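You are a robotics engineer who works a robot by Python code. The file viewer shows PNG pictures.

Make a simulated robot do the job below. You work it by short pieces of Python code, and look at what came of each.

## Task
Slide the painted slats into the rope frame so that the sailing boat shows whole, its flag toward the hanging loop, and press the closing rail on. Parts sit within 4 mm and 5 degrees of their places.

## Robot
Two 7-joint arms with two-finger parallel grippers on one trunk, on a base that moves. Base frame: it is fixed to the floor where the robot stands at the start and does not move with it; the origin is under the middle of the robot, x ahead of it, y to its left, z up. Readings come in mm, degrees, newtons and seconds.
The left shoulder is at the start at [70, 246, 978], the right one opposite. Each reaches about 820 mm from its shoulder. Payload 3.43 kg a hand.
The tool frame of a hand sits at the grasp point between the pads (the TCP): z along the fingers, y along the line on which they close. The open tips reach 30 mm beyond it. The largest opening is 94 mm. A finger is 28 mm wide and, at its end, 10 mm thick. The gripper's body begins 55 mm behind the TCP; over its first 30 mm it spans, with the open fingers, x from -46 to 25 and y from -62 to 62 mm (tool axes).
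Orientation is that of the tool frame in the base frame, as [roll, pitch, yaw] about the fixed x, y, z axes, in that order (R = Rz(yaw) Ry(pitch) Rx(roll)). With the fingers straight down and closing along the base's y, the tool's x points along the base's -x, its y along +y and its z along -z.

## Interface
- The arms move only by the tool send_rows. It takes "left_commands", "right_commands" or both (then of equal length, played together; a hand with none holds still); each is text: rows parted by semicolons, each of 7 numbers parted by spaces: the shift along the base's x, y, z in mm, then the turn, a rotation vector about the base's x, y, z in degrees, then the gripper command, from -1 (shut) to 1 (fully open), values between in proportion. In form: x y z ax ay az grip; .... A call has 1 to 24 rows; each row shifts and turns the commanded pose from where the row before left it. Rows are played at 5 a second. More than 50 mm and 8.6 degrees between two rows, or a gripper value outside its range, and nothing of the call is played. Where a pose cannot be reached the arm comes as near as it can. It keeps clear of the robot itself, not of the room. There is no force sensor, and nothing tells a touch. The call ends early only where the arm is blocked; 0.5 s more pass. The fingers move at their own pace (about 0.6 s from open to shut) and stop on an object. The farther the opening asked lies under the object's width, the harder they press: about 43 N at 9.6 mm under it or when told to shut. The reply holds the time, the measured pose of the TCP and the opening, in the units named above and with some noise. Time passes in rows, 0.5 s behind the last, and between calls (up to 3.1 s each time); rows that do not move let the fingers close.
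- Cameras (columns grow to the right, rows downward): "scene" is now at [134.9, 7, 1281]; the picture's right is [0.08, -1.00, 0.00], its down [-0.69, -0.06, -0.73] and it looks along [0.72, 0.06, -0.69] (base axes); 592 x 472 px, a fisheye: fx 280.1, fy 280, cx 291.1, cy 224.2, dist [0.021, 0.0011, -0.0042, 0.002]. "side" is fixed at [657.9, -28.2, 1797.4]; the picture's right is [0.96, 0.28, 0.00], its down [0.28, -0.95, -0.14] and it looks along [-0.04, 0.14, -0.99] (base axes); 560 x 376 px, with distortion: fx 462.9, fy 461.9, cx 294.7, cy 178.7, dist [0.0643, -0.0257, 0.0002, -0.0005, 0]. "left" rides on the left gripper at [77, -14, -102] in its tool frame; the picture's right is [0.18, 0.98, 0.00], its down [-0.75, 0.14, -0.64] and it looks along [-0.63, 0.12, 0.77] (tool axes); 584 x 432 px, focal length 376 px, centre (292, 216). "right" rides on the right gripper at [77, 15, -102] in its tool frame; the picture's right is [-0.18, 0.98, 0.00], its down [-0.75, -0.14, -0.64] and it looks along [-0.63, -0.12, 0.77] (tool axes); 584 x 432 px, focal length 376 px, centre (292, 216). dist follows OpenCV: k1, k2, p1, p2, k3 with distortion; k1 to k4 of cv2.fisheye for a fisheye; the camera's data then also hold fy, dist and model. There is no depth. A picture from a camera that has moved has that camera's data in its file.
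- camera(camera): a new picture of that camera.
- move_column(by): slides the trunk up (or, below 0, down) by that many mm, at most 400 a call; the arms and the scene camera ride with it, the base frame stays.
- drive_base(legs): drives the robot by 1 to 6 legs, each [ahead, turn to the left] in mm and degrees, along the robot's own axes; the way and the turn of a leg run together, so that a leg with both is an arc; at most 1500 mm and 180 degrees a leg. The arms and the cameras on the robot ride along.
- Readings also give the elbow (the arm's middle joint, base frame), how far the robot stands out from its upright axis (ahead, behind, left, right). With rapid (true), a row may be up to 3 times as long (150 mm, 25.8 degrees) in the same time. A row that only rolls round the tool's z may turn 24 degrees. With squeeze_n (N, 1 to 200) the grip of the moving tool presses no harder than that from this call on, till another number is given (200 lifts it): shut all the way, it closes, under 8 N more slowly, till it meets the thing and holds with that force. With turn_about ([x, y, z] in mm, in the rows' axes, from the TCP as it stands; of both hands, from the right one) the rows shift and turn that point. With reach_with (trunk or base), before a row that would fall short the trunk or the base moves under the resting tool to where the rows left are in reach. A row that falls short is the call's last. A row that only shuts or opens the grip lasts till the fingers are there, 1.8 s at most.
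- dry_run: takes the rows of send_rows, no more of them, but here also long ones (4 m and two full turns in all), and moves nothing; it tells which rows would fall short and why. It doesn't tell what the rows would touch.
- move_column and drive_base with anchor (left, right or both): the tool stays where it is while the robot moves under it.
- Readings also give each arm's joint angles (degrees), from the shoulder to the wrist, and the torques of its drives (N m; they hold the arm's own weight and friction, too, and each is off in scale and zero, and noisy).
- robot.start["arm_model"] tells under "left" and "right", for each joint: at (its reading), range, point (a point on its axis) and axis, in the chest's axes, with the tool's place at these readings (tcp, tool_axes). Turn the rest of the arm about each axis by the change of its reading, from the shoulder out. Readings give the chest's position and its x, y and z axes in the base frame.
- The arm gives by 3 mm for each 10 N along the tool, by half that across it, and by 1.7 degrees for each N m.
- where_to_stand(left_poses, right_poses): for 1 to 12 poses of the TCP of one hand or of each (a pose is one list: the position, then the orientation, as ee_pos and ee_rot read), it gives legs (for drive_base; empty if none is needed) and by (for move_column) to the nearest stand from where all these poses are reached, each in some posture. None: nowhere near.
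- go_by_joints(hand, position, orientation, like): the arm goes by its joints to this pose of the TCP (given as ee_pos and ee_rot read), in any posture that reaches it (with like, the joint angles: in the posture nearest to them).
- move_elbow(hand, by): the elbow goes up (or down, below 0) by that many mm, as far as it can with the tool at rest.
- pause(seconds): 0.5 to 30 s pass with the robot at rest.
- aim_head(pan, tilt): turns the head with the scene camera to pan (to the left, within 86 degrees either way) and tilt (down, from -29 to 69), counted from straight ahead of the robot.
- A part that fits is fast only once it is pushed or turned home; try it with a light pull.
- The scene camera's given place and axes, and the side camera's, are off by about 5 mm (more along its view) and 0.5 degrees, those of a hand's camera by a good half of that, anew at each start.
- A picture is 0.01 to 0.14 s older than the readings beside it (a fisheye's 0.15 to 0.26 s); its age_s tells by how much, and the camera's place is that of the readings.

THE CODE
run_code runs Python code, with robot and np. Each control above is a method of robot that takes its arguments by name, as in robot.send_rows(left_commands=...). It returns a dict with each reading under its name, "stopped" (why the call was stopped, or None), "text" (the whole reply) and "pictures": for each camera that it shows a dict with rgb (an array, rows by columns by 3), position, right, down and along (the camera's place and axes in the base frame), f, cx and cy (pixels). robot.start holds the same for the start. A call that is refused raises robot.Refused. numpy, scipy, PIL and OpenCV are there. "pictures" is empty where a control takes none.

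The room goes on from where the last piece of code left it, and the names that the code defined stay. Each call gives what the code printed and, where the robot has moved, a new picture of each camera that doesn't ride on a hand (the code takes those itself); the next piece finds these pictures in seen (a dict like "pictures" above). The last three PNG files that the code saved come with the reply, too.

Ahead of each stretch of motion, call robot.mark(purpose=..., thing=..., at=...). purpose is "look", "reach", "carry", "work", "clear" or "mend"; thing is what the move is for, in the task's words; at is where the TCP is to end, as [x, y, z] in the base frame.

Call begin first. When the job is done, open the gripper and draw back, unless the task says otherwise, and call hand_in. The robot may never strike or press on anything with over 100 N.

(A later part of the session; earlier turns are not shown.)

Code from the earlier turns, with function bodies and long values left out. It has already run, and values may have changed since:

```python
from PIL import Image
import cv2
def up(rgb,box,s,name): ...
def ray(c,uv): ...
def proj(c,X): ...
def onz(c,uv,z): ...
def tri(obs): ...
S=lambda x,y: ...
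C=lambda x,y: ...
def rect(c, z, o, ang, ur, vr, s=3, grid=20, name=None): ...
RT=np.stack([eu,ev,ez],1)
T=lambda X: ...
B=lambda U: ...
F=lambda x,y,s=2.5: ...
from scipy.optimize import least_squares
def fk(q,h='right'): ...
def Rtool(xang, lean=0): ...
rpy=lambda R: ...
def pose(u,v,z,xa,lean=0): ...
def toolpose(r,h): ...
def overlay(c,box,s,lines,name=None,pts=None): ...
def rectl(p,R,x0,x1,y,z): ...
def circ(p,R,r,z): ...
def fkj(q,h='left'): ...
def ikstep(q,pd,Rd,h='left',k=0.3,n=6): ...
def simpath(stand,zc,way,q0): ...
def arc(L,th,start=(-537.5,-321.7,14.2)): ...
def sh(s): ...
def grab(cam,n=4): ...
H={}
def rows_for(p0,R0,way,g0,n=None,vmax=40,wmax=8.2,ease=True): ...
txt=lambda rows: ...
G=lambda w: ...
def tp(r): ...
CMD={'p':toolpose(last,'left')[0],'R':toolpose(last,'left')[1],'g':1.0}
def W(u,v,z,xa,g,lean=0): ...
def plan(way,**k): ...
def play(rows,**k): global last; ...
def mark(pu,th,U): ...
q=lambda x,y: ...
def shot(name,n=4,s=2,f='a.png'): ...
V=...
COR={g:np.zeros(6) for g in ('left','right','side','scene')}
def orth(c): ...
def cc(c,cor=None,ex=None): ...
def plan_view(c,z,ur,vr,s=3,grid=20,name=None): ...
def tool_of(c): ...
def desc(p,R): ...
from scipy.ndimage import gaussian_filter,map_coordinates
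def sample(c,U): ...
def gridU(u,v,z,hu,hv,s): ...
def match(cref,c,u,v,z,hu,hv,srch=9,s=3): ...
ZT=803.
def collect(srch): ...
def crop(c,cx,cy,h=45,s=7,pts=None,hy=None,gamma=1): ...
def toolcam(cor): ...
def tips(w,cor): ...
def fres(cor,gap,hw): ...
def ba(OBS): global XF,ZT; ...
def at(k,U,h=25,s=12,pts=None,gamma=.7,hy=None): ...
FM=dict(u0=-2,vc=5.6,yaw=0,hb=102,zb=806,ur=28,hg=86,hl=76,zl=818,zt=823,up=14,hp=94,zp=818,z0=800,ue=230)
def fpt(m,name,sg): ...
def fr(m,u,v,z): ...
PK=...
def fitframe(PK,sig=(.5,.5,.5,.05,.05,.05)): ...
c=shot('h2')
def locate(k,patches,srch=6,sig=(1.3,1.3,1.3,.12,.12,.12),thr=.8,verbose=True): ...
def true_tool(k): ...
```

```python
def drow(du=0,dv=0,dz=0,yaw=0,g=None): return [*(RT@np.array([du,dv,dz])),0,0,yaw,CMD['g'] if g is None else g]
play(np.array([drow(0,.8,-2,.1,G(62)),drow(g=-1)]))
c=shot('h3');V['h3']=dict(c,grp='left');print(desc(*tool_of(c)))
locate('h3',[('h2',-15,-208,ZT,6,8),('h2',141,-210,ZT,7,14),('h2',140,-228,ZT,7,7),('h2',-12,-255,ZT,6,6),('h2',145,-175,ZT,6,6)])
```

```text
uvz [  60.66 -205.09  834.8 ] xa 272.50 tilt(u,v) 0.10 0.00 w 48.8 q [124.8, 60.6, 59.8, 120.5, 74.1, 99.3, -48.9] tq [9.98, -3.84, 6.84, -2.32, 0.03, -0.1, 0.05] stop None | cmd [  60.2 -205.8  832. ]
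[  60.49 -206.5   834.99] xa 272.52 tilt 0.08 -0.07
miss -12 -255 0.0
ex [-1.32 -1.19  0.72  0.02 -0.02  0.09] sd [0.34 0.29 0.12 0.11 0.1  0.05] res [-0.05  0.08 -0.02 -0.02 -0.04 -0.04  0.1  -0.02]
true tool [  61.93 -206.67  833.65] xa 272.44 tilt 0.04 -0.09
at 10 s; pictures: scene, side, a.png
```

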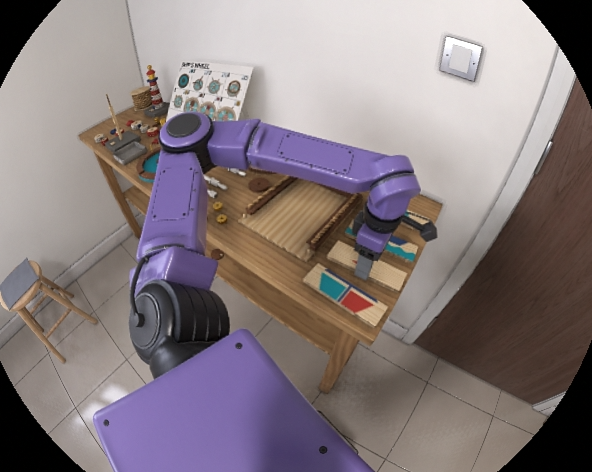

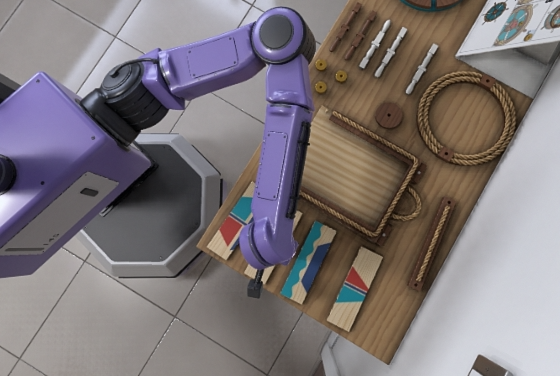

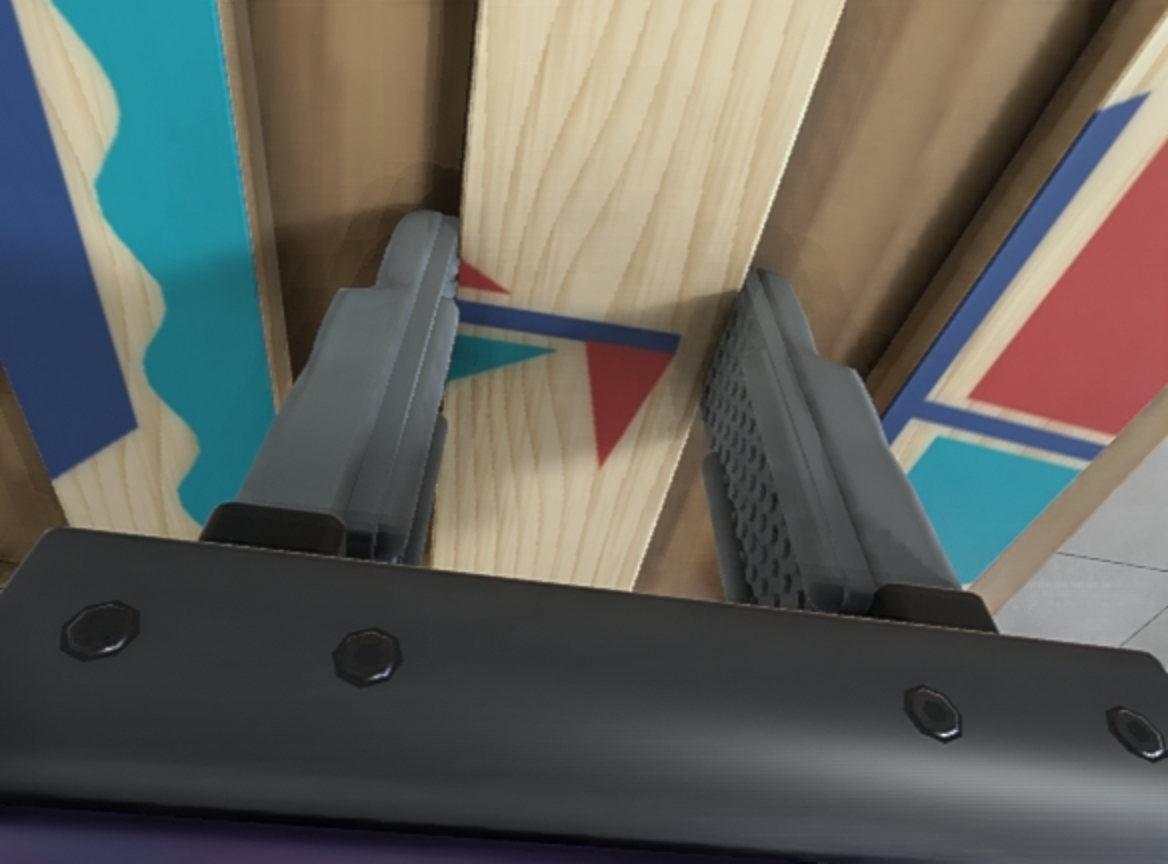

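```python
way=[W(59,-205,862,272.8,-1),W(45,-185,890,300,-1),W(0,-60,892,400,-1),W(-30,5,876,450.4,-1)]
rows=plan(way,vmax=30,wmax=8.4);print(len(rows),np.abs(rows[:,3:6]).max(),np.linalg.norm(rows[:,:3],axis=1).max())
a=plan(way[:1],vmax=18,n=2,ease=False);print(a)
b=rows_for(way[0][0],way[0][1],way[1:],-1,n=22,vmax=40,wmax=8.2,ease=False);print(b)
rows=np.vstack([a,b]);print(robot.dry_run(left_commands=txt(rows))['text'])
```

```text
24 8.122694369643769 18.715502426841837
[[-0.48  0.53 15.   -0.    0.    0.   -1.  ]
 [-0.48  0.53 15.   -0.    0.    0.   -1.  ]]
[[-2.93  6.12 10.83  0.    0.    8.07 -1.  ]
 [-2.78  6.59 10.19  0.    0.    8.07 -1.  ]
 [-2.3   7.24  6.29  0.    0.    8.07 -1.  ]
 [-1.63  8.05  0.92  0.    0.    8.07 -1.  ]
 [-1.36  8.82  0.34  0.    0.    8.07 -1.  ]
 [-1.17  9.5   0.29  0.    0.    8.07 -1.  ]
 [-1.02 10.08  0.25  0.    0.    8.07 -1.  ]
 [-0.91 10.56  0.22  0.    0.    8.07 -1.  ]
 [-0.84 10.96  0.18  0.    0.    8.07 -1.  ]
 [-0.8  11.25  0.15  0.    0.    8.07 -1.  ]
 [-0.81 11.46  0.12  0.    0.    8.07 -1.  ]
 [-0.85 11.57  0.09  0.    0.    8.07 -1.  ]
 [-0.93 11.59  0.06  0.    0.    8.07 -1.  ]
 [-1.05 11.51  0.04  0.    0.    8.07 -1.  ]
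 [-1.2  11.34  0.02  0.    0.    8.07 -1.  ]
 [-1.4  11.09 -0.03  0.    0.    8.07 -1.  ]
 [-1.66 11.08 -0.92  0.    0.    8.07 -1.  ]
 [-1.91 11.17 -1.96  0.    0.    8.07 -1.  ]
 [-2.11 11.26 -2.74  0.    0.    8.07 -1.  ]
 [-2.27 11.33 -3.26  0.    0.    8.07 -1.  ]
 [-2.38 11.4  -3.53  0.    0.    8.07 -1.  ]
 [-2.44 11.45 -3.55  0.    0.    8.07 -1.  ]]
every row is in reach
at 10 s; pictures: scene, side
```

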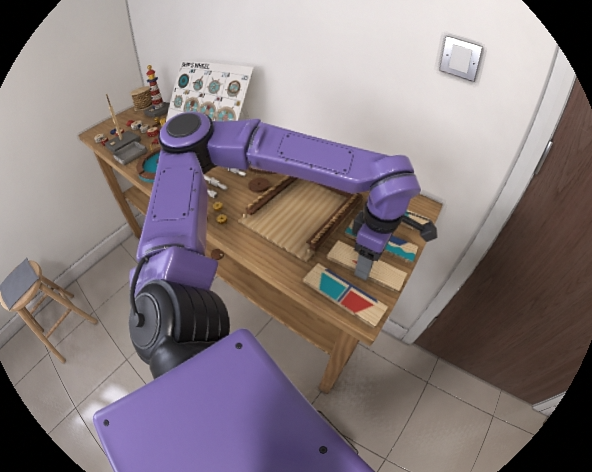

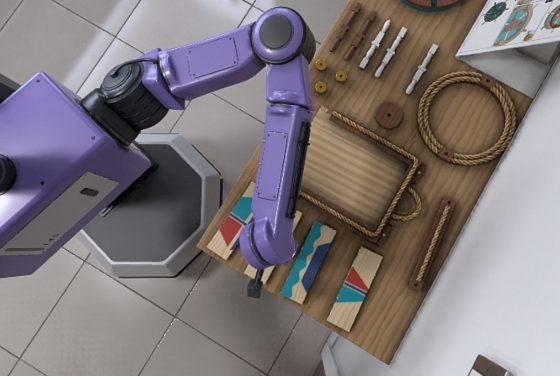

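```python
mark('carry','painted slat with the flag',[-8,5,839])
play(rows)
c=shot('h4');V['h4']=dict(c,grp='left');print(desc(*tool_of(c)))
```

```text
uvz [-28.23   6.78 876.3 ] xa 90.30 tilt(u,v) 0.00 -0.30 w 48.8 q [124.7, 112.0, 79.2, 136.2, 35.0, 150.7, 69.4] tq [2.78, -7.57, 6.37, -1.16, -0.07, 0.02, 0.07] stop None | cmd [-30.   5. 876.]
[-28.93   5.98 877.  ] xa 90.35 tilt -0.11 -0.32
at 15 s; pictures: scene, side, a.png
```

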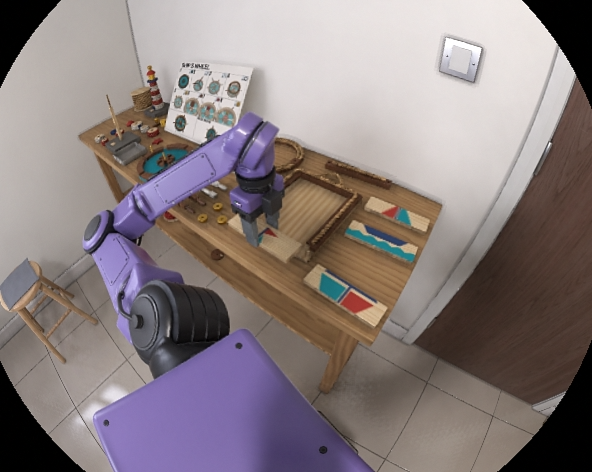

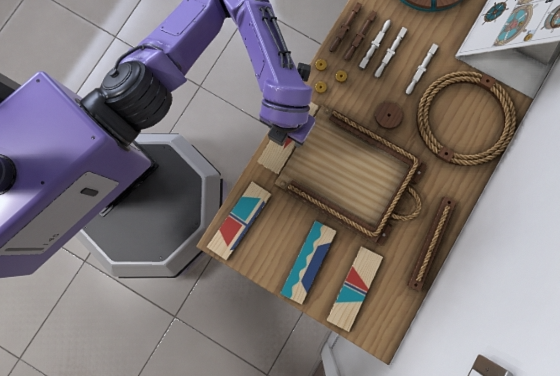

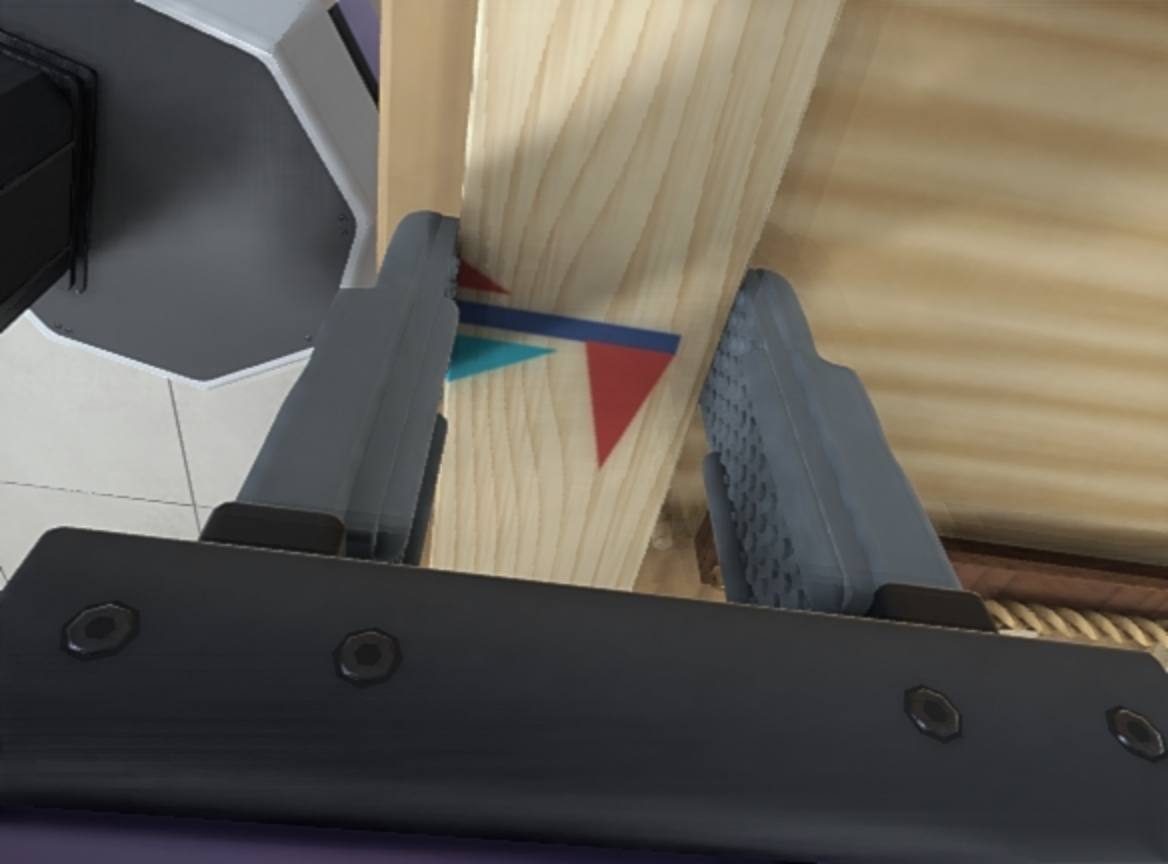

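```python
def framelines(m=None):
    m=m or FM;L=[]
    for sg in(-1,1):
        L.append((B([fpt(m,n,sg) for n in('wob','wib','j','lb','lt','ot','wob')]),(0,255,0)))
        for n in('wib','lb','lt'):
            a=fpt(m,n,sg);L.append((B([a,a+fr(m,200,0,0)-fr(m,0,0,0)]),(0,255,255)))
        L.append((B([fpt(m,'pb',sg),fpt(m,'pt',sg)]),(255,0,0)))
    L.append((B([fpt(m,'wob',-1),fpt(m,'bt',-1),fpt(m,'bt',1),fpt(m,'wob',1)]),(255,0,255)))
    L.append((B([fpt(m,'eb',-1),fpt(m,'eb',1)]),(255,0,255)))
    return L
def gam(c,g=.65): return dict(c,rgb=(255*(c['rgb']/255.)**g).astype(np.uint8))
overlay(gam(cc(V['h4'])),(310,220,584,330),5,framelines(),'a.png')
def toolview(c,z,xr=(-80,55),yr=(-40,40),s=7,name=None):
    t=dict(toolcam(COR['left']),rgb=c['rgb'])
    X,Y=np.meshgrid(np.arange(xr[0],xr[1],1/s),np.arange(yr[0],yr[1],1/s))
    uv=proj(t,np.stack([X,Y,np.full(X.shape,z)],-1).reshape(-1,3)).reshape(X.shape+(2,)).astype(np.float32)
    im=cv2.remap(c['rgb'],uv[...,0],uv[...,1],cv2.INTER_CUBIC)
    for x in range(int(np.ceil(xr[0]/10))*10,xr[1],10):
        cv2.putText(im,str(x),(int((x-xr[0])*s)-10,12),0,.4,(255,255,0),1)
        for y in range(int(np.ceil(yr[0]/5))*5,yr[1],5): cv2.circle(im,(int((x-xr[0])*s),int((y-yr[0])*s)),1,(0,255,0),-1)
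    for y in range(int(np.ceil(yr[0]/5))*5,yr[1],5): cv2.putText(im,str(y),(2,int((y-yr[0])*s)+4),0,.4,(255,255,0),1)
    if name: Image.fromarray(im).save(name)
    return im
toolview(H['h4'],23.35,name='b.png')
Image.fromarray(np.vstack([plan_view(cc(V['h4']),806.3,(-10,130),(-110,70),4),plan_view(cc(V['h0']),806.3,(-10,130),(-110,70),4)])).save('c.png')
```

```text
at 15 s; pictures: a.png, b.png, c.png
```

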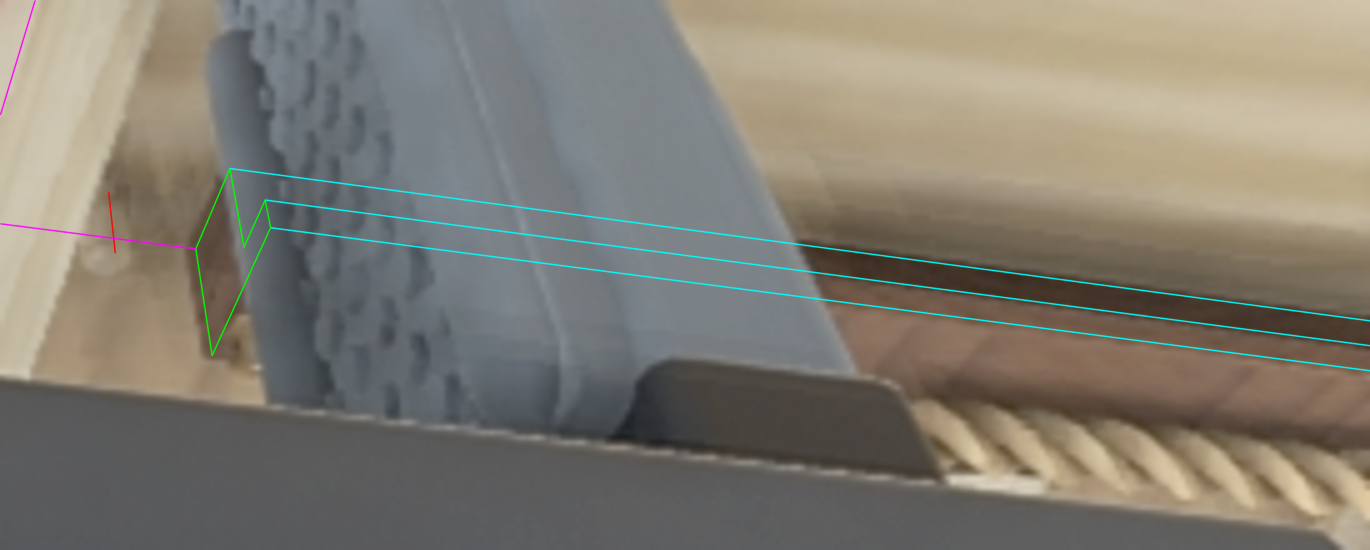

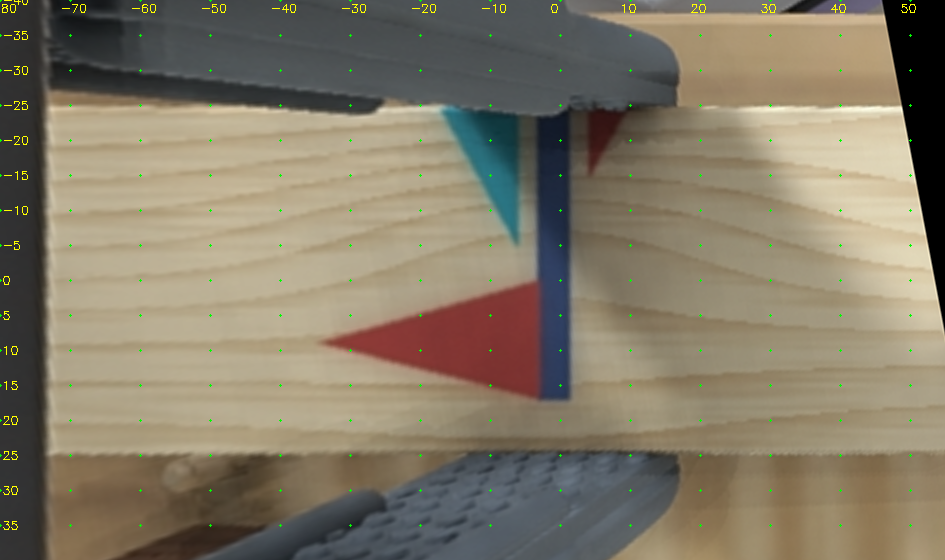

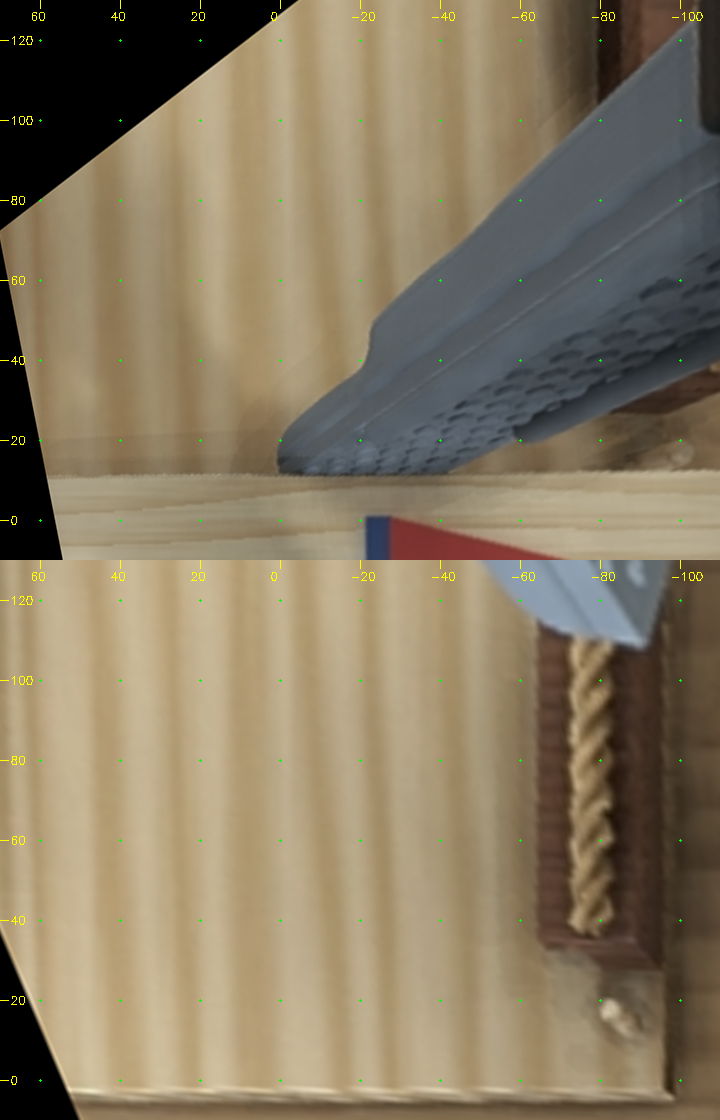

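```python
from scipy.ndimage import gaussian_filter1d
def prof(c,u,v,z,hu,hv,s=4):
    a=sample(c,gridU(u,v,z,hu,hv,s));a=np.log(a[...,2]+5)-.7*np.log(a[...,0]+5);p=a.mean(0)
    return gaussian_filter1d(p,.9*s,order=1)
def match1(cref,c,u,v,z,hu,hv,sr=4,s=4):
    a=prof(cref,u,v,z,hu,hv+3,s)[3*s:-3*s];b=prof(c,u,v,z,hu,hv+sr+3,s)[3*s:-3*s]
    m=cv2.matchTemplate(b[None].astype(np.float32),a[None].astype(np.float32),cv2.TM_CCOEFF_NORMED)[0];i=m.argmax()
    if i in(0,len(m)-1): return None,0
    return (i+.5*(m[i-1]-m[i+1])/(m[i-1]-2*m[i]+m[i+1]))/s-sr,m[i]
for u,v in [(35,40),(55,40),(35,20),(60,20),(85,20),(60,0),(85,0),(110,0),(85,-20),(110,-20),(90,-38),(115,-42)]:
    print(u,v,[np.round(np.array(match1(cc(V[ref]),cc(V['h4']),u,v,FM['zb'],12,12),float),2) for ref in('h0','s_left','side0')])
def edge(c,A,Bp,n=12,rng=3,sign=0,ch=None,step=.1,dirv=None):
    """subpixel edge near 3D segment A-B (table coords); returns pixel points"""
    A=np.array(A,float);Bp=np.array(Bp,float);img=c['rgb'].astype(float);img=img.mean(2) if ch is None else img@np.array(ch,float)
    pts=proj(c,B(np.linspace(A,Bp,n)));t=pts[-1]-pts[0];L=np.linalg.norm(t);t/=L;nn=np.array([-t[1],t[0]])
    if dirv is not None:
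        if (proj(c,B(A+dirv))[0]-pts[0])@nn<0: nn=-nn
    ss=np.arange(-rng-2,rng+2.01,step);hw=max(1,L/n/2);out=[]
    for p in pts:
        q_=p+ss[:,None,None]*nn+np.linspace(-hw,hw,7)[None,:,None]*t
        f=map_coordinates(img,[q_[...,1],q_[...,0]],order=1).mean(1);g=gaussian_filter1d(f,.6/step,order=1)
        g=np.abs(g) if sign==0 else g*sign;k=int(2/step);i=g[k:-k].argmax()+k;out.append(p+ss[i]*nn)
    return np.array(out)
c=cc(V['h4']);e=edge(c,[95,-80,806.3],[200,-79.5,806.3],10,3,1,dirv=np.array([0,1,0]));print(T(onz(c,e,806.3))[:,:2].T)
c=cc(V['h0']);e=edge(c,[90,91.5,806.3],[215,92.5,806.3],8,2.5,1,dirv=np.array([0,-1,0]));print(T(onz(c,e,806.3))[:,:2].T)
e=edge(c,[40,-72.3,823.8],[95,-72,823.8],6,2.5,1,dirv=np.array([0,1,0]));print(T(onz(c,e,823.8))[:,:2].T)
c=cc(V['side0'])
for v_,d in((-72,1),(83,-1)):
    e=edge(c,[40,v_,823.8],[215,v_+1,823.8],8,2,1,dirv=np.array([0,d,0]));print(T(onz(c,e,823.8))[:,:2].T)
```

```text
35 40 [array([-0.35,  0.99]), array([1.8 , 0.99]), array([-0.03,  0.99])]
55 40 [array([-0.31,  1.  ]), array([1.87, 1.  ]), array([0.  , 0.99])]
35 20 [array([-0.52,  0.99]), array([1.62, 0.99]), array([-0.21,  0.99])]
60 20 [array([-0.28,  0.99]), array([1.87, 0.99]), array([-0.01,  0.99])]
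code27:4: RuntimeWarning: invalid value encountered in log
  a=sample(c,gridU(u,v,z,hu,hv,s));a=np.log(a[...,2]+5)-.7*np.log(a[...,0]+5);p=a.mean(0)
85 20 [array([nan,  0.]), array([nan,  0.]), array([nan,  0.])]
60 0 [array([-0.42,  1.  ]), array([1.58, 1.  ]), array([-0.22,  1.  ])]
85 0 [array([-0.28,  0.99]), array([1.77, 0.99]), array([-0.07,  0.99])]
110 0 [array([nan,  0.]), array([nan,  0.]), array([nan,  0.])]
85 -20 [array([-0.31,  1.  ]), array([1.57, 1.  ]), array([-0.17,  1.  ])]
110 -20 [array([-0.2,  1. ]), array([1.75, 0.99]), array([-0.07,  1.  ])]
90 -38 [array([-0.34,  0.99]), array([1.4 , 0.99]), array([-0.24,  0.99])]
115 -42 [array([-0.32,  0.96]), array([1.7 , 0.99]), array([-0.18,  0.99])]
[[ 93.93 106.39 118.08 129.68 141.33 152.92 164.56 176.2  187.84 201.98]
 [-77.33 -79.32 -79.35 -79.2  -79.14 -78.99 -78.93 -78.87 -78.81 -82.35]]
[[ 89.75 107.86 125.58 143.43 161.13 178.89 196.65 214.4 ]
 [ 90.97  91.64  91.51  91.64  91.49  91.47  91.44  91.4 ]]
[[ 40.16  51.13  62.1   73.07  84.04  95.04]
 [-71.74 -71.78 -71.83 -71.88 -71.94 -71.88]]
[[ 39.99  64.99  89.99 114.98 139.99 165.   190.02 215.03]
 [-71.57 -71.22 -70.22 -68.59 -68.03 -67.05 -66.91 -66.78]]
[[ 40.04  65.11  90.05 115.03 140.03 165.02 190.02 215.02]
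 [ 81.67  78.72  81.3   81.89  82.03  82.18  82.11  82.03]]
at 15 s; pictures: none, as the robot has not moved
```

```python
import matplotlib;matplotlib.use('Agg');import matplotlib.pyplot as plt
fig,ax=plt.subplots(3,2,figsize=(15,12))
for i,(z,nm,u0,hu) in enumerate(((828,'rope',70,30),(823.8,'lip',60,25),(806.3,'apron',2,3))):
  for j,sg in enumerate((-1,1)):
    for k in ('side0','h0','s_left','h1','h4'):
        if sg==1 and k in('h0','h1','h4'): continue
        uu=150 if k=='h4' else u0
        if k=='h4' and i==2: continue
        g=gridU(uu,5.5+sg*90,z,hu,25,4);p=sample(cc(V[k]),g)[...,1].mean(0)
        ax[i,j].plot(sg*(g[0,:,1]-5.5-(0.23*-1 if k=='side0' else -.3 if k=='h4' else -2.05 if k=='s_left' else 0)),p,label=k)
    ax[i,j].set_title(nm+str(sg));ax[i,j].grid();ax[i,j].set_xticks(range(66,116,2));ax[i,j].legend()
plt.tight_layout();plt.savefig('a.png',dpi=85);plt.close()
```

```text
Traceback (most recent call last):
  File "code28", line 2, in <module>
    import matplotlib;matplotlib.use('Agg');import matplotlib.pyplot as plt
    ^^^^^^^^^^^^^^^^^
ModuleNotFoundError: No module named 'matplotlib'
at 15 s; pictures: none, as the robot has not moved
```

```python
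def strip(k,z,ur,sg,vc=5.5,s=8,w=(66,112)):
    us=np.arange(ur[1],ur[0],-1/s);vs=np.arange(w[0],w[1],1/s);A,Bb=np.meshgrid(us,vs,indexing='ij')
    im=sample(cc(V[k]),np.stack([A,vc+sg*Bb,np.full(A.shape,z)],-1));im=(255*(np.clip(im,0,255)/255)**.7).astype(np.uint8)
    for v in range(70,w[1],5):
        x=int((v-w[0])*s);im[::6,x]=(0,255,0);cv2.putText(im,str(v),(x-8,12),0,.35,(255,255,0),1)
    cv2.putText(im,f'{k} {sg} z{z}',(4,im.shape[0]-6),0,.5,(255,255,255),1)
    return im
cols=[]
cols.append(np.vstack([strip('side0',828,(25,60),-1),strip('side0',828,(25,60),1),strip('h0',828,(25,60),-1),strip('h1',828,(25,60),-1)]))
cols.append(np.vstack([strip('side0',816,(-5,30),-1),strip('side0',816,(-5,30),1),strip('h0',816,(-5,30),-1),strip('h1',816,(-5,30),-1)]))
cols.append(np.vstack([strip('side0',806.3,(-8,27),-1),strip('side0',806.3,(-8,27),1),strip('s_left',806.3,(-3,32),-1,7.55),strip('s_left',806.3,(-3,32),1,7.55)]))
Image.fromarray(np.hstack(cols)).save('a.png')
for k,sg,u in (('side0',-1,70),('side0',1,70),('side0',-1,180),('side0',1,180),('h0',-1,70),('h1',-1,70),('h4',-1,150)):
    g=gridU(u,5.5+sg*90,828,25,9,4);p=sample(cc(V[k]),g)[...,1].mean(0);p=np.clip(p-(p.max()*.5+p.min()*.5),0,None);print(k,sg,u,(p@g[0,:,1]/p.sum()).round(2),T(cc(V[k])['position']))
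```

```text
side0 -1 70 -86.06 [ 106.79 -187.76 1797.52]
side0 1 70 100.33 [ 106.79 -187.76 1797.52]
side0 -1 180 -85.66 [ 106.79 -187.76 1797.52]
side0 1 180 101.0 [ 106.79 -187.76 1797.52]
h0 -1 70 -84.32 [-135.04 -246.14 1224.91]
h1 -1 70 -80.41 [  83.3  -277.93 1008.32]
h4 -1 150 -89.38 [-43.92  78.3  970.93]
at 15 s; pictures: a.png
```

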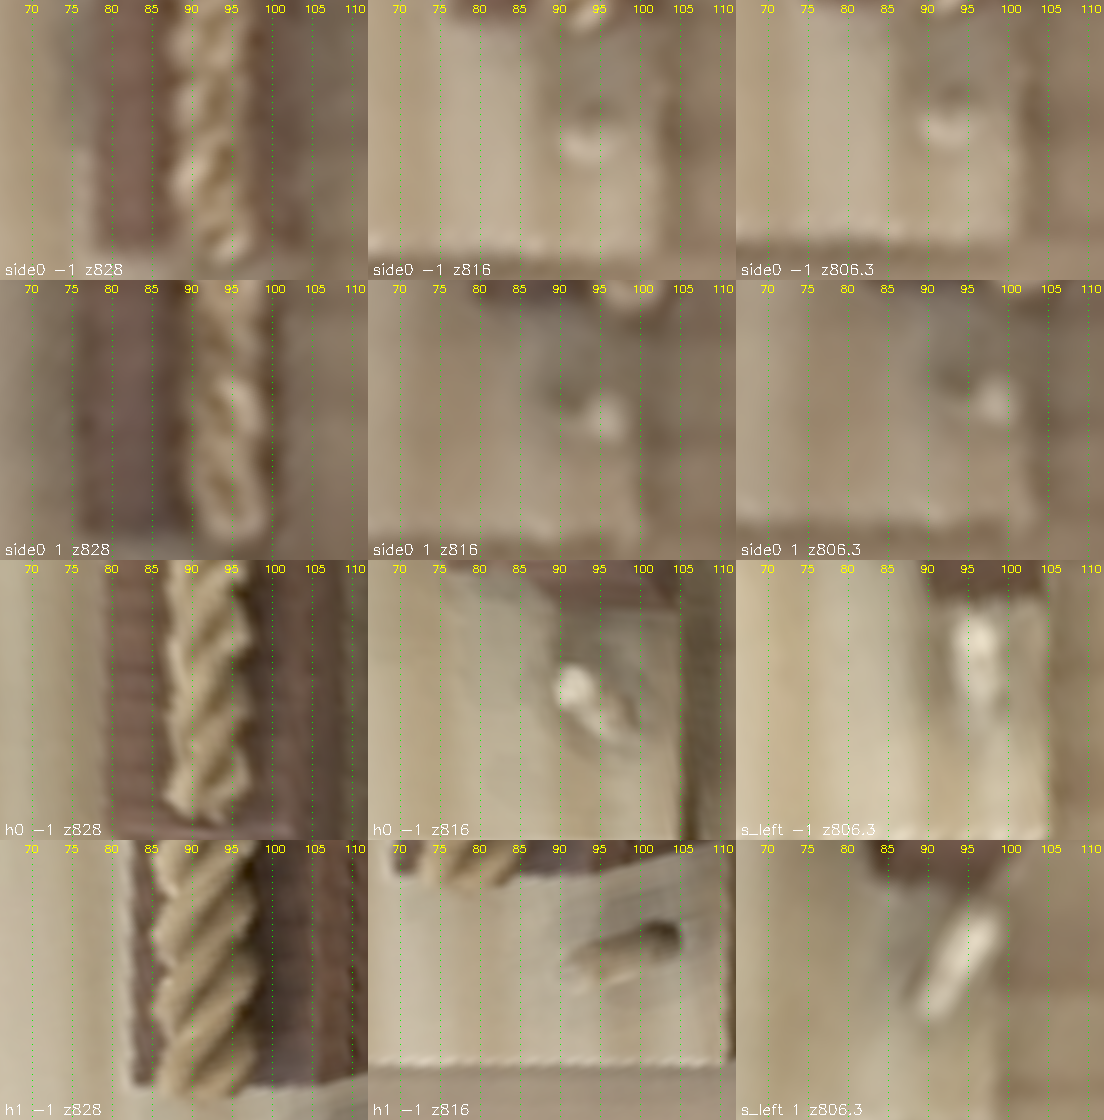

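```python
FM.update(vc=6.4,yaw=.15,hb=101.8,hg=85.7,hl=77.5,hp=93.7)
play(plan([W(-16,5.9,852,90.3,-1),W(-9,5.9,839.6,90.3,-1)],vmax=14))
c=shot('h5');V['h5']=dict(c,grp='left');print(desc(*tool_of(c)))
def stripes(k,pts,ref='h0'):
    for u,v in pts:
        try: print(u,v,np.round(np.array(match1(cc(V[ref]),cc(V[k]),u,v,FM['zb'],8,10),float),2),end=' | ')
        except Exception as e: print(e)
plan_view(cc(V['h5']),806.3,(-50,130),(-110,70),4,name='b.png')
sc=grab('scene',4);V['sc5']=dict(sc,grp='scene');overlay(gam(cc(V['sc5'])),(225,190,335,280),9,framelines(),'c.png');
```

```text
uvz [ -7.56   6.24 841.5 ] xa 90.30 tilt(u,v) -0.00 0.10 w 48.8 q [127.9, 111.7, 68.6, 134.0, 35.7, 141.1, 74.9] tq [2.28, -7.24, 5.76, -1.0, -0.21, -0.41, -0.01] stop None | cmd [ -9.    5.9 839.6]
[ -9.04   5.39 842.53] xa 90.30 tilt -0.10 -0.11
at 17 s; pictures: scene, side, a.png, b.png, c.png
```

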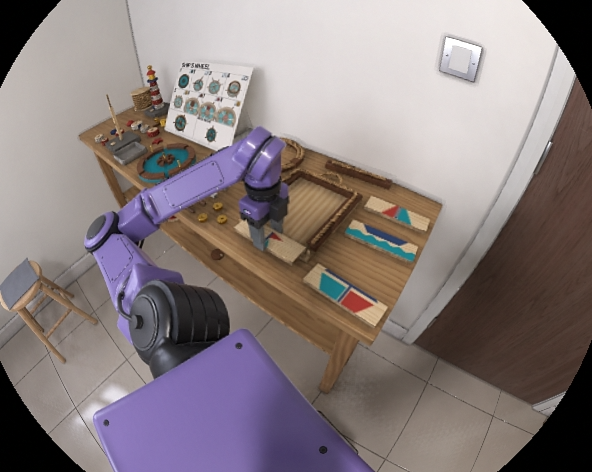

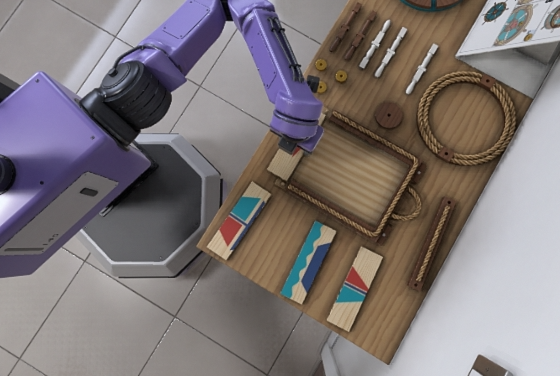

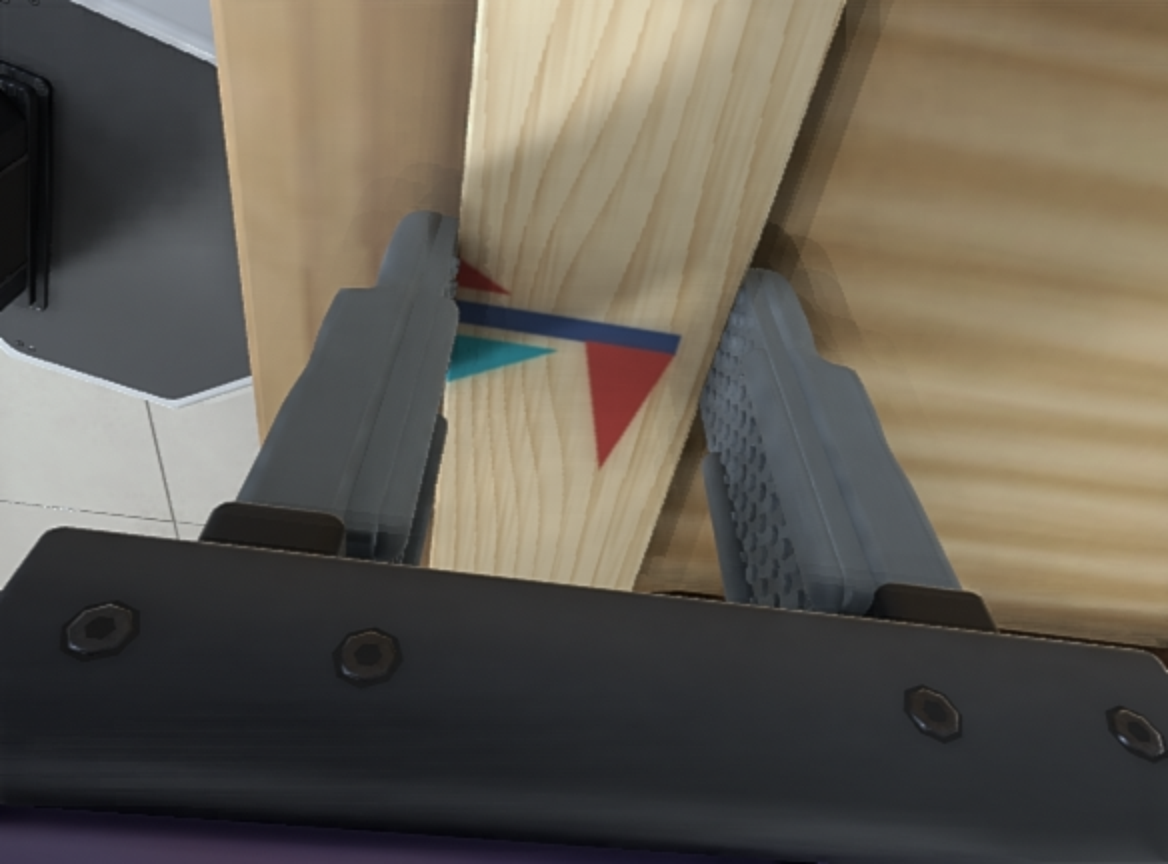

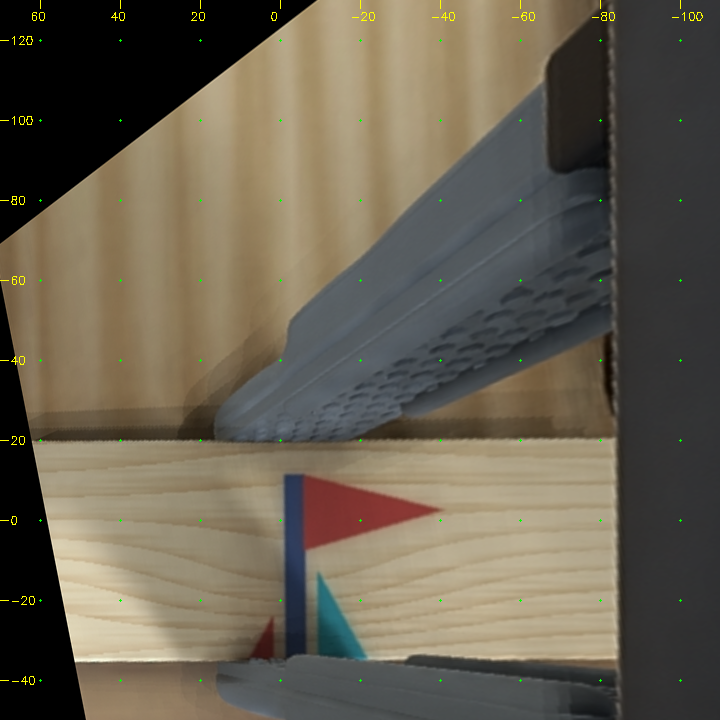

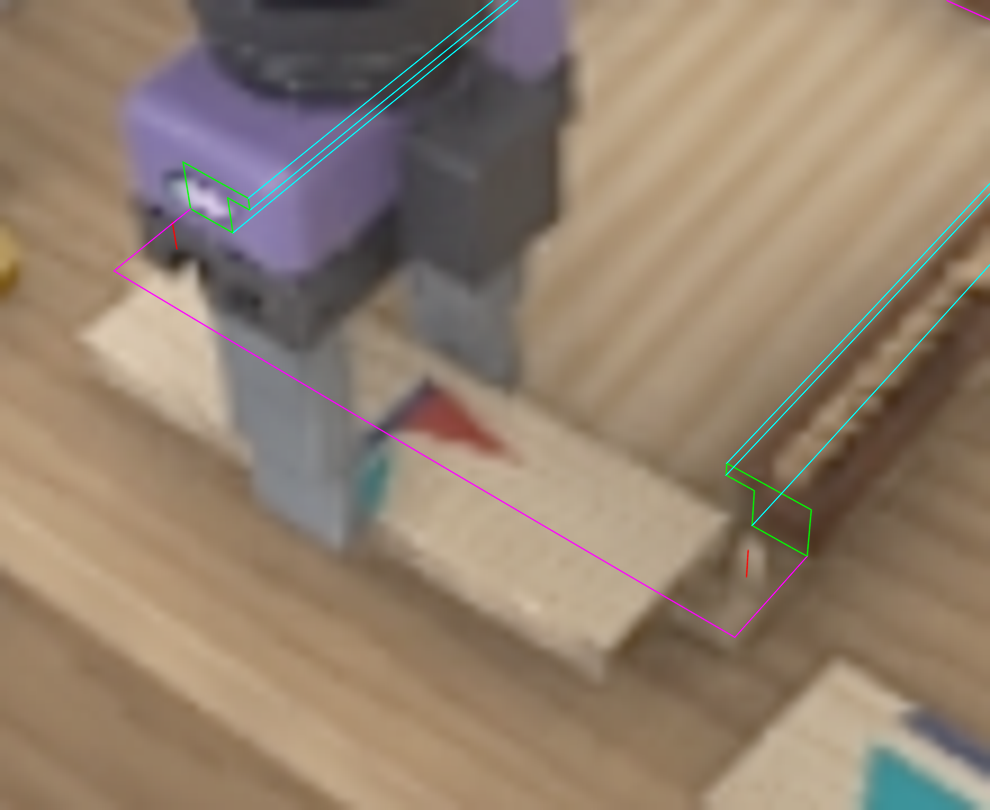

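```python
def locate1(k,pts,ref='h0',extra=(),sig=(1.3,1.3,1.3,.12,.12,.12),hu=8,hv=9):
    V[k]['ex']=np.zeros(6);zb=FM['zb']
    for it in range(3):
        px=[];tv=[]
        for u,v in pts:
            d,sc=match1(cc(V[ref]),cc(V[k]),u,v,zb,hu,hv,4 if it==0 else 1.5)
            if d is not None and sc>.9: px.append(proj(cc(V[k]),B([u,v+d,zb]))[0]);tv.append(v)
            elif it==2: print('miss',u,v)
        Xs=[];p2=[]
        for rf,u,v,z,a,b in extra:
            X,sc=match(cc(V[rf]),cc(V[k]),u,v,z,a,b,5 if it==0 else 2,4)
            if X is not None and sc>.8: Xs.append(B([u,v,z]));p2.append(proj(cc(V[k]),B(X))[0])
            elif it==2: print('miss2',u,v,sc)
        def res(e):
            c=cc(V[k],None,e);o=[e/sig]
            if px: o.append((T(onz(c,px,zb))[:,1]-tv)/.12)
            if Xs: o.append(((proj(c,Xs)-p2)/.35).ravel())
            return np.concatenate(o)
        s=least_squares(res,V[k]['ex'],loss='soft_l1');V[k]['ex']=s.x
    print('ex',s.x,'res',s.fun[6:]);print('true tool',desc(*true_tool(k)))
def prof(c,u,v,z,hu,hv,s=4):
    a=np.clip(sample(c,gridU(u,v,z,hu,hv,s)),0,None);a=np.log(a[...,2]+5)-.7*np.log(a[...,0]+5);p=a.mean(0)
    return gaussian_filter1d(p,.9*s,order=1)
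stripes('h5',[(45,45),(55,30),(60,10),(85,10),(85,-10),(95,-25),(105,-38)]);print()
locate1('h5',[(45,45),(55,30),(60,10),(85,10),(85,-10),(95,-25),(105,-38)])
locate1('h4',[(35,40),(55,40),(35,20),(60,20),(60,0),(85,0),(85,-20),(110,-20),(90,-38),(115,-42)])
sd=grab('side',4);V['sd5']=dict(sd,grp='side',ex=V['side0']['ex']);plan_view(cc(V['sd5']),817,(-50,60),(-110,0),8,10,name='a.png');
```

```text
45 45 [-1.36  1.  ] | 55 30 [-1.34  1.  ] | 60 10 [-1.24  1.  ] | 85 10 [-1.21  0.99] | 85 -10 [-1.26  1.  ] | 95 -25 [-1.22  1.  ] | 105 -38 [-1.27  1.  ] | 
ex [ 0.2  -0.84 -0.96  0.04 -0.    0.01] res [-0.43 -0.39  0.28  0.73  0.09  0.28 -0.63]
true tool [ -9.1    6.73 842.68] xa 90.29 tilt -0.10 -0.08
ex [ 0.07 -0.54  0.    0.01 -0.02  0.14] res [ 0.01  0.09 -1.51  1.13 -0.22  0.02 -0.15  0.52 -0.58  0.35]
true tool [-28.98   6.39 876.65] xa 90.23 tilt -0.04 -0.30
at 17 s; pictures: a.png
```

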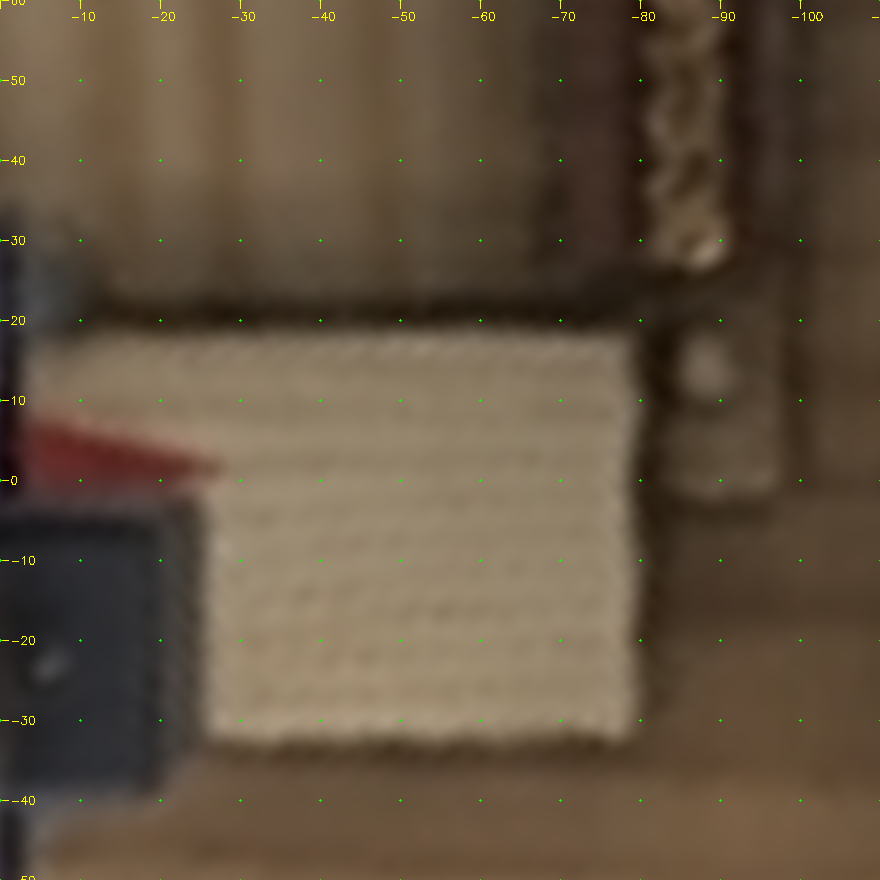

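```python
play(np.array([drow(3,.5,-1.5),drow(4.5,.2,-.9)]))
c=shot('h6');V['h6']=dict(c,grp='left');print(desc(*tool_of(c)))
locate1('h6',[(52,45),(62,30),(67,10),(92,10),(92,-10),(102,-25),(112,-38)])
```

```text
uvz [ -1.84   6.03 841.3 ] xa 90.20 tilt(u,v) 0.10 0.10 w 48.8 q [128.6, 110.5, 67.6, 132.6, 36.1, 140.1, 75.4] tq [2.44, -6.4, 4.32, -0.79, -0.3, -0.83, 0.06] stop None | cmd [ -1.5   6.6 837.2]
[ -1.05   5.98 843.53] xa 90.22 tilt 0.10 -0.00
ex [ 0.13 -1.36  0.03  0.06 -0.01 -0.02] res [-0.31 -0.71  1.68  1.05 -0.49 -0.02 -0.31]
true tool [ -1.14   7.09 842.56] xa 90.23 tilt 0.08 0.05
at 18 s; pictures: scene, side, a.png
```

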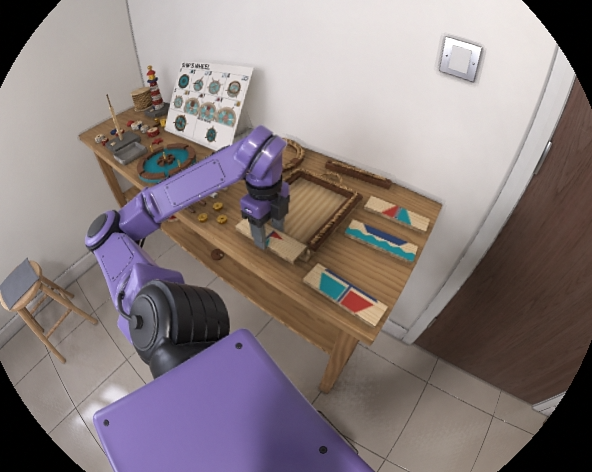

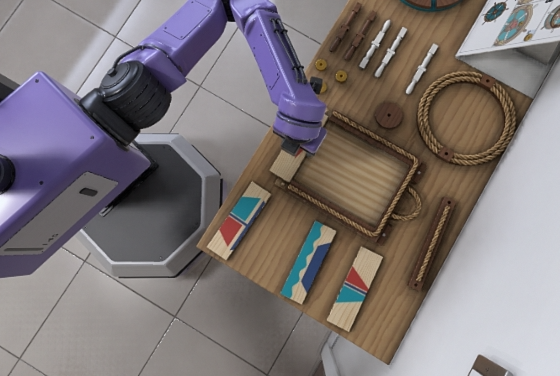

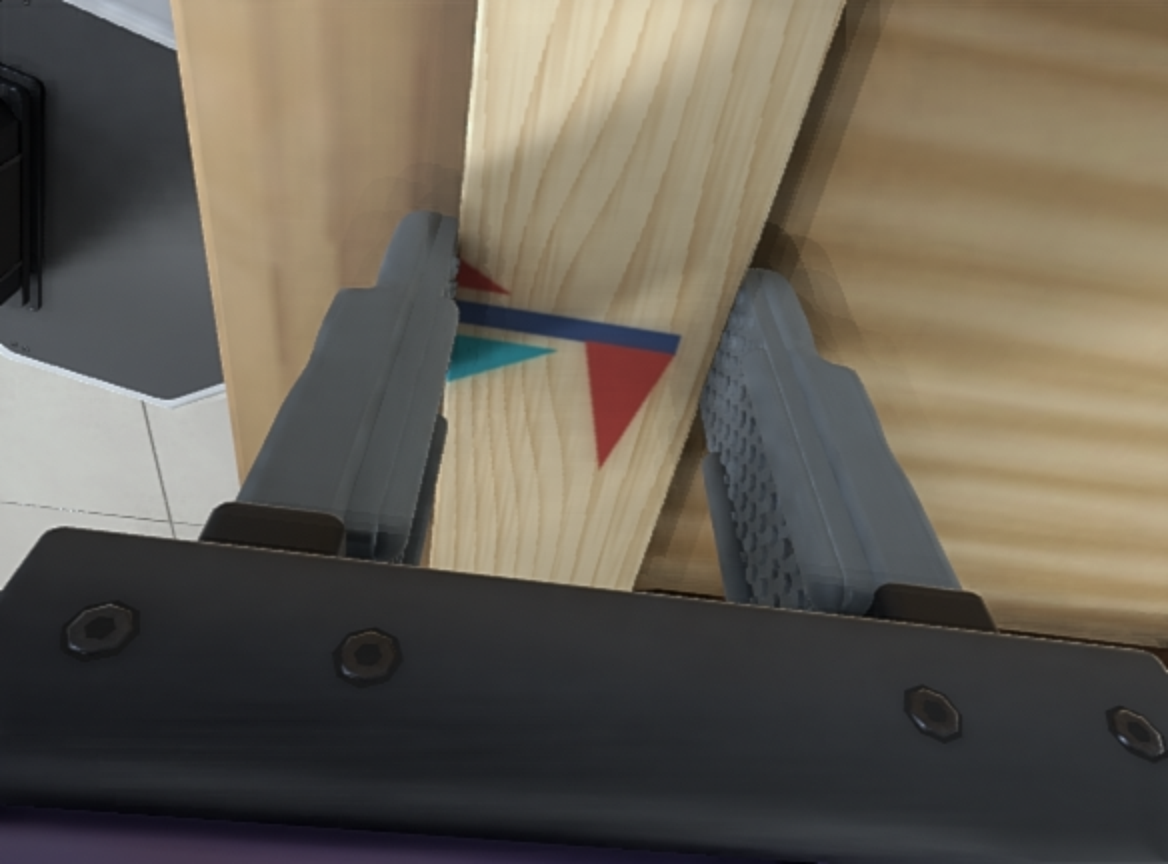

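```python
mark('work','painted slat with the flag',[182,7,841])
play(np.array([drow(2,0,2),drow(4,0,.8),drow(4,0,0)]))
c=shot('h7');V['h7']=dict(c,grp='left');print(desc(*tool_of(c)))
locate1('h7',[(62,45),(72,30),(77,10),(102,10),(102,-10),(112,-25),(122,-38)])
```

```text
uvz [  9.46   8.69 842.2 ] xa 90.30 tilt(u,v) -0.00 0.10 w 48.8 q [129.4, 108.7, 66.3, 130.5, 36.9, 139.0, 76.0] tq [3.84, -7.1, 5.81, -0.71, -0.48, -0.58, 0.05] stop None | cmd [  8.5   6.6 840. ]
[  8.76   7.37 842.95] xa 90.31 tilt 0.03 -0.11
ex [ 0.11 -0.8  -0.09  0.06 -0.01 -0.03] res [-0.53 -0.44  2.84  0.43  0.11 -0.26 -0.4 ]
true tool [  8.71   8.13 842.43] xa 90.33 tilt -0.01 -0.06
at 18 s; pictures: scene, side, a.png
```

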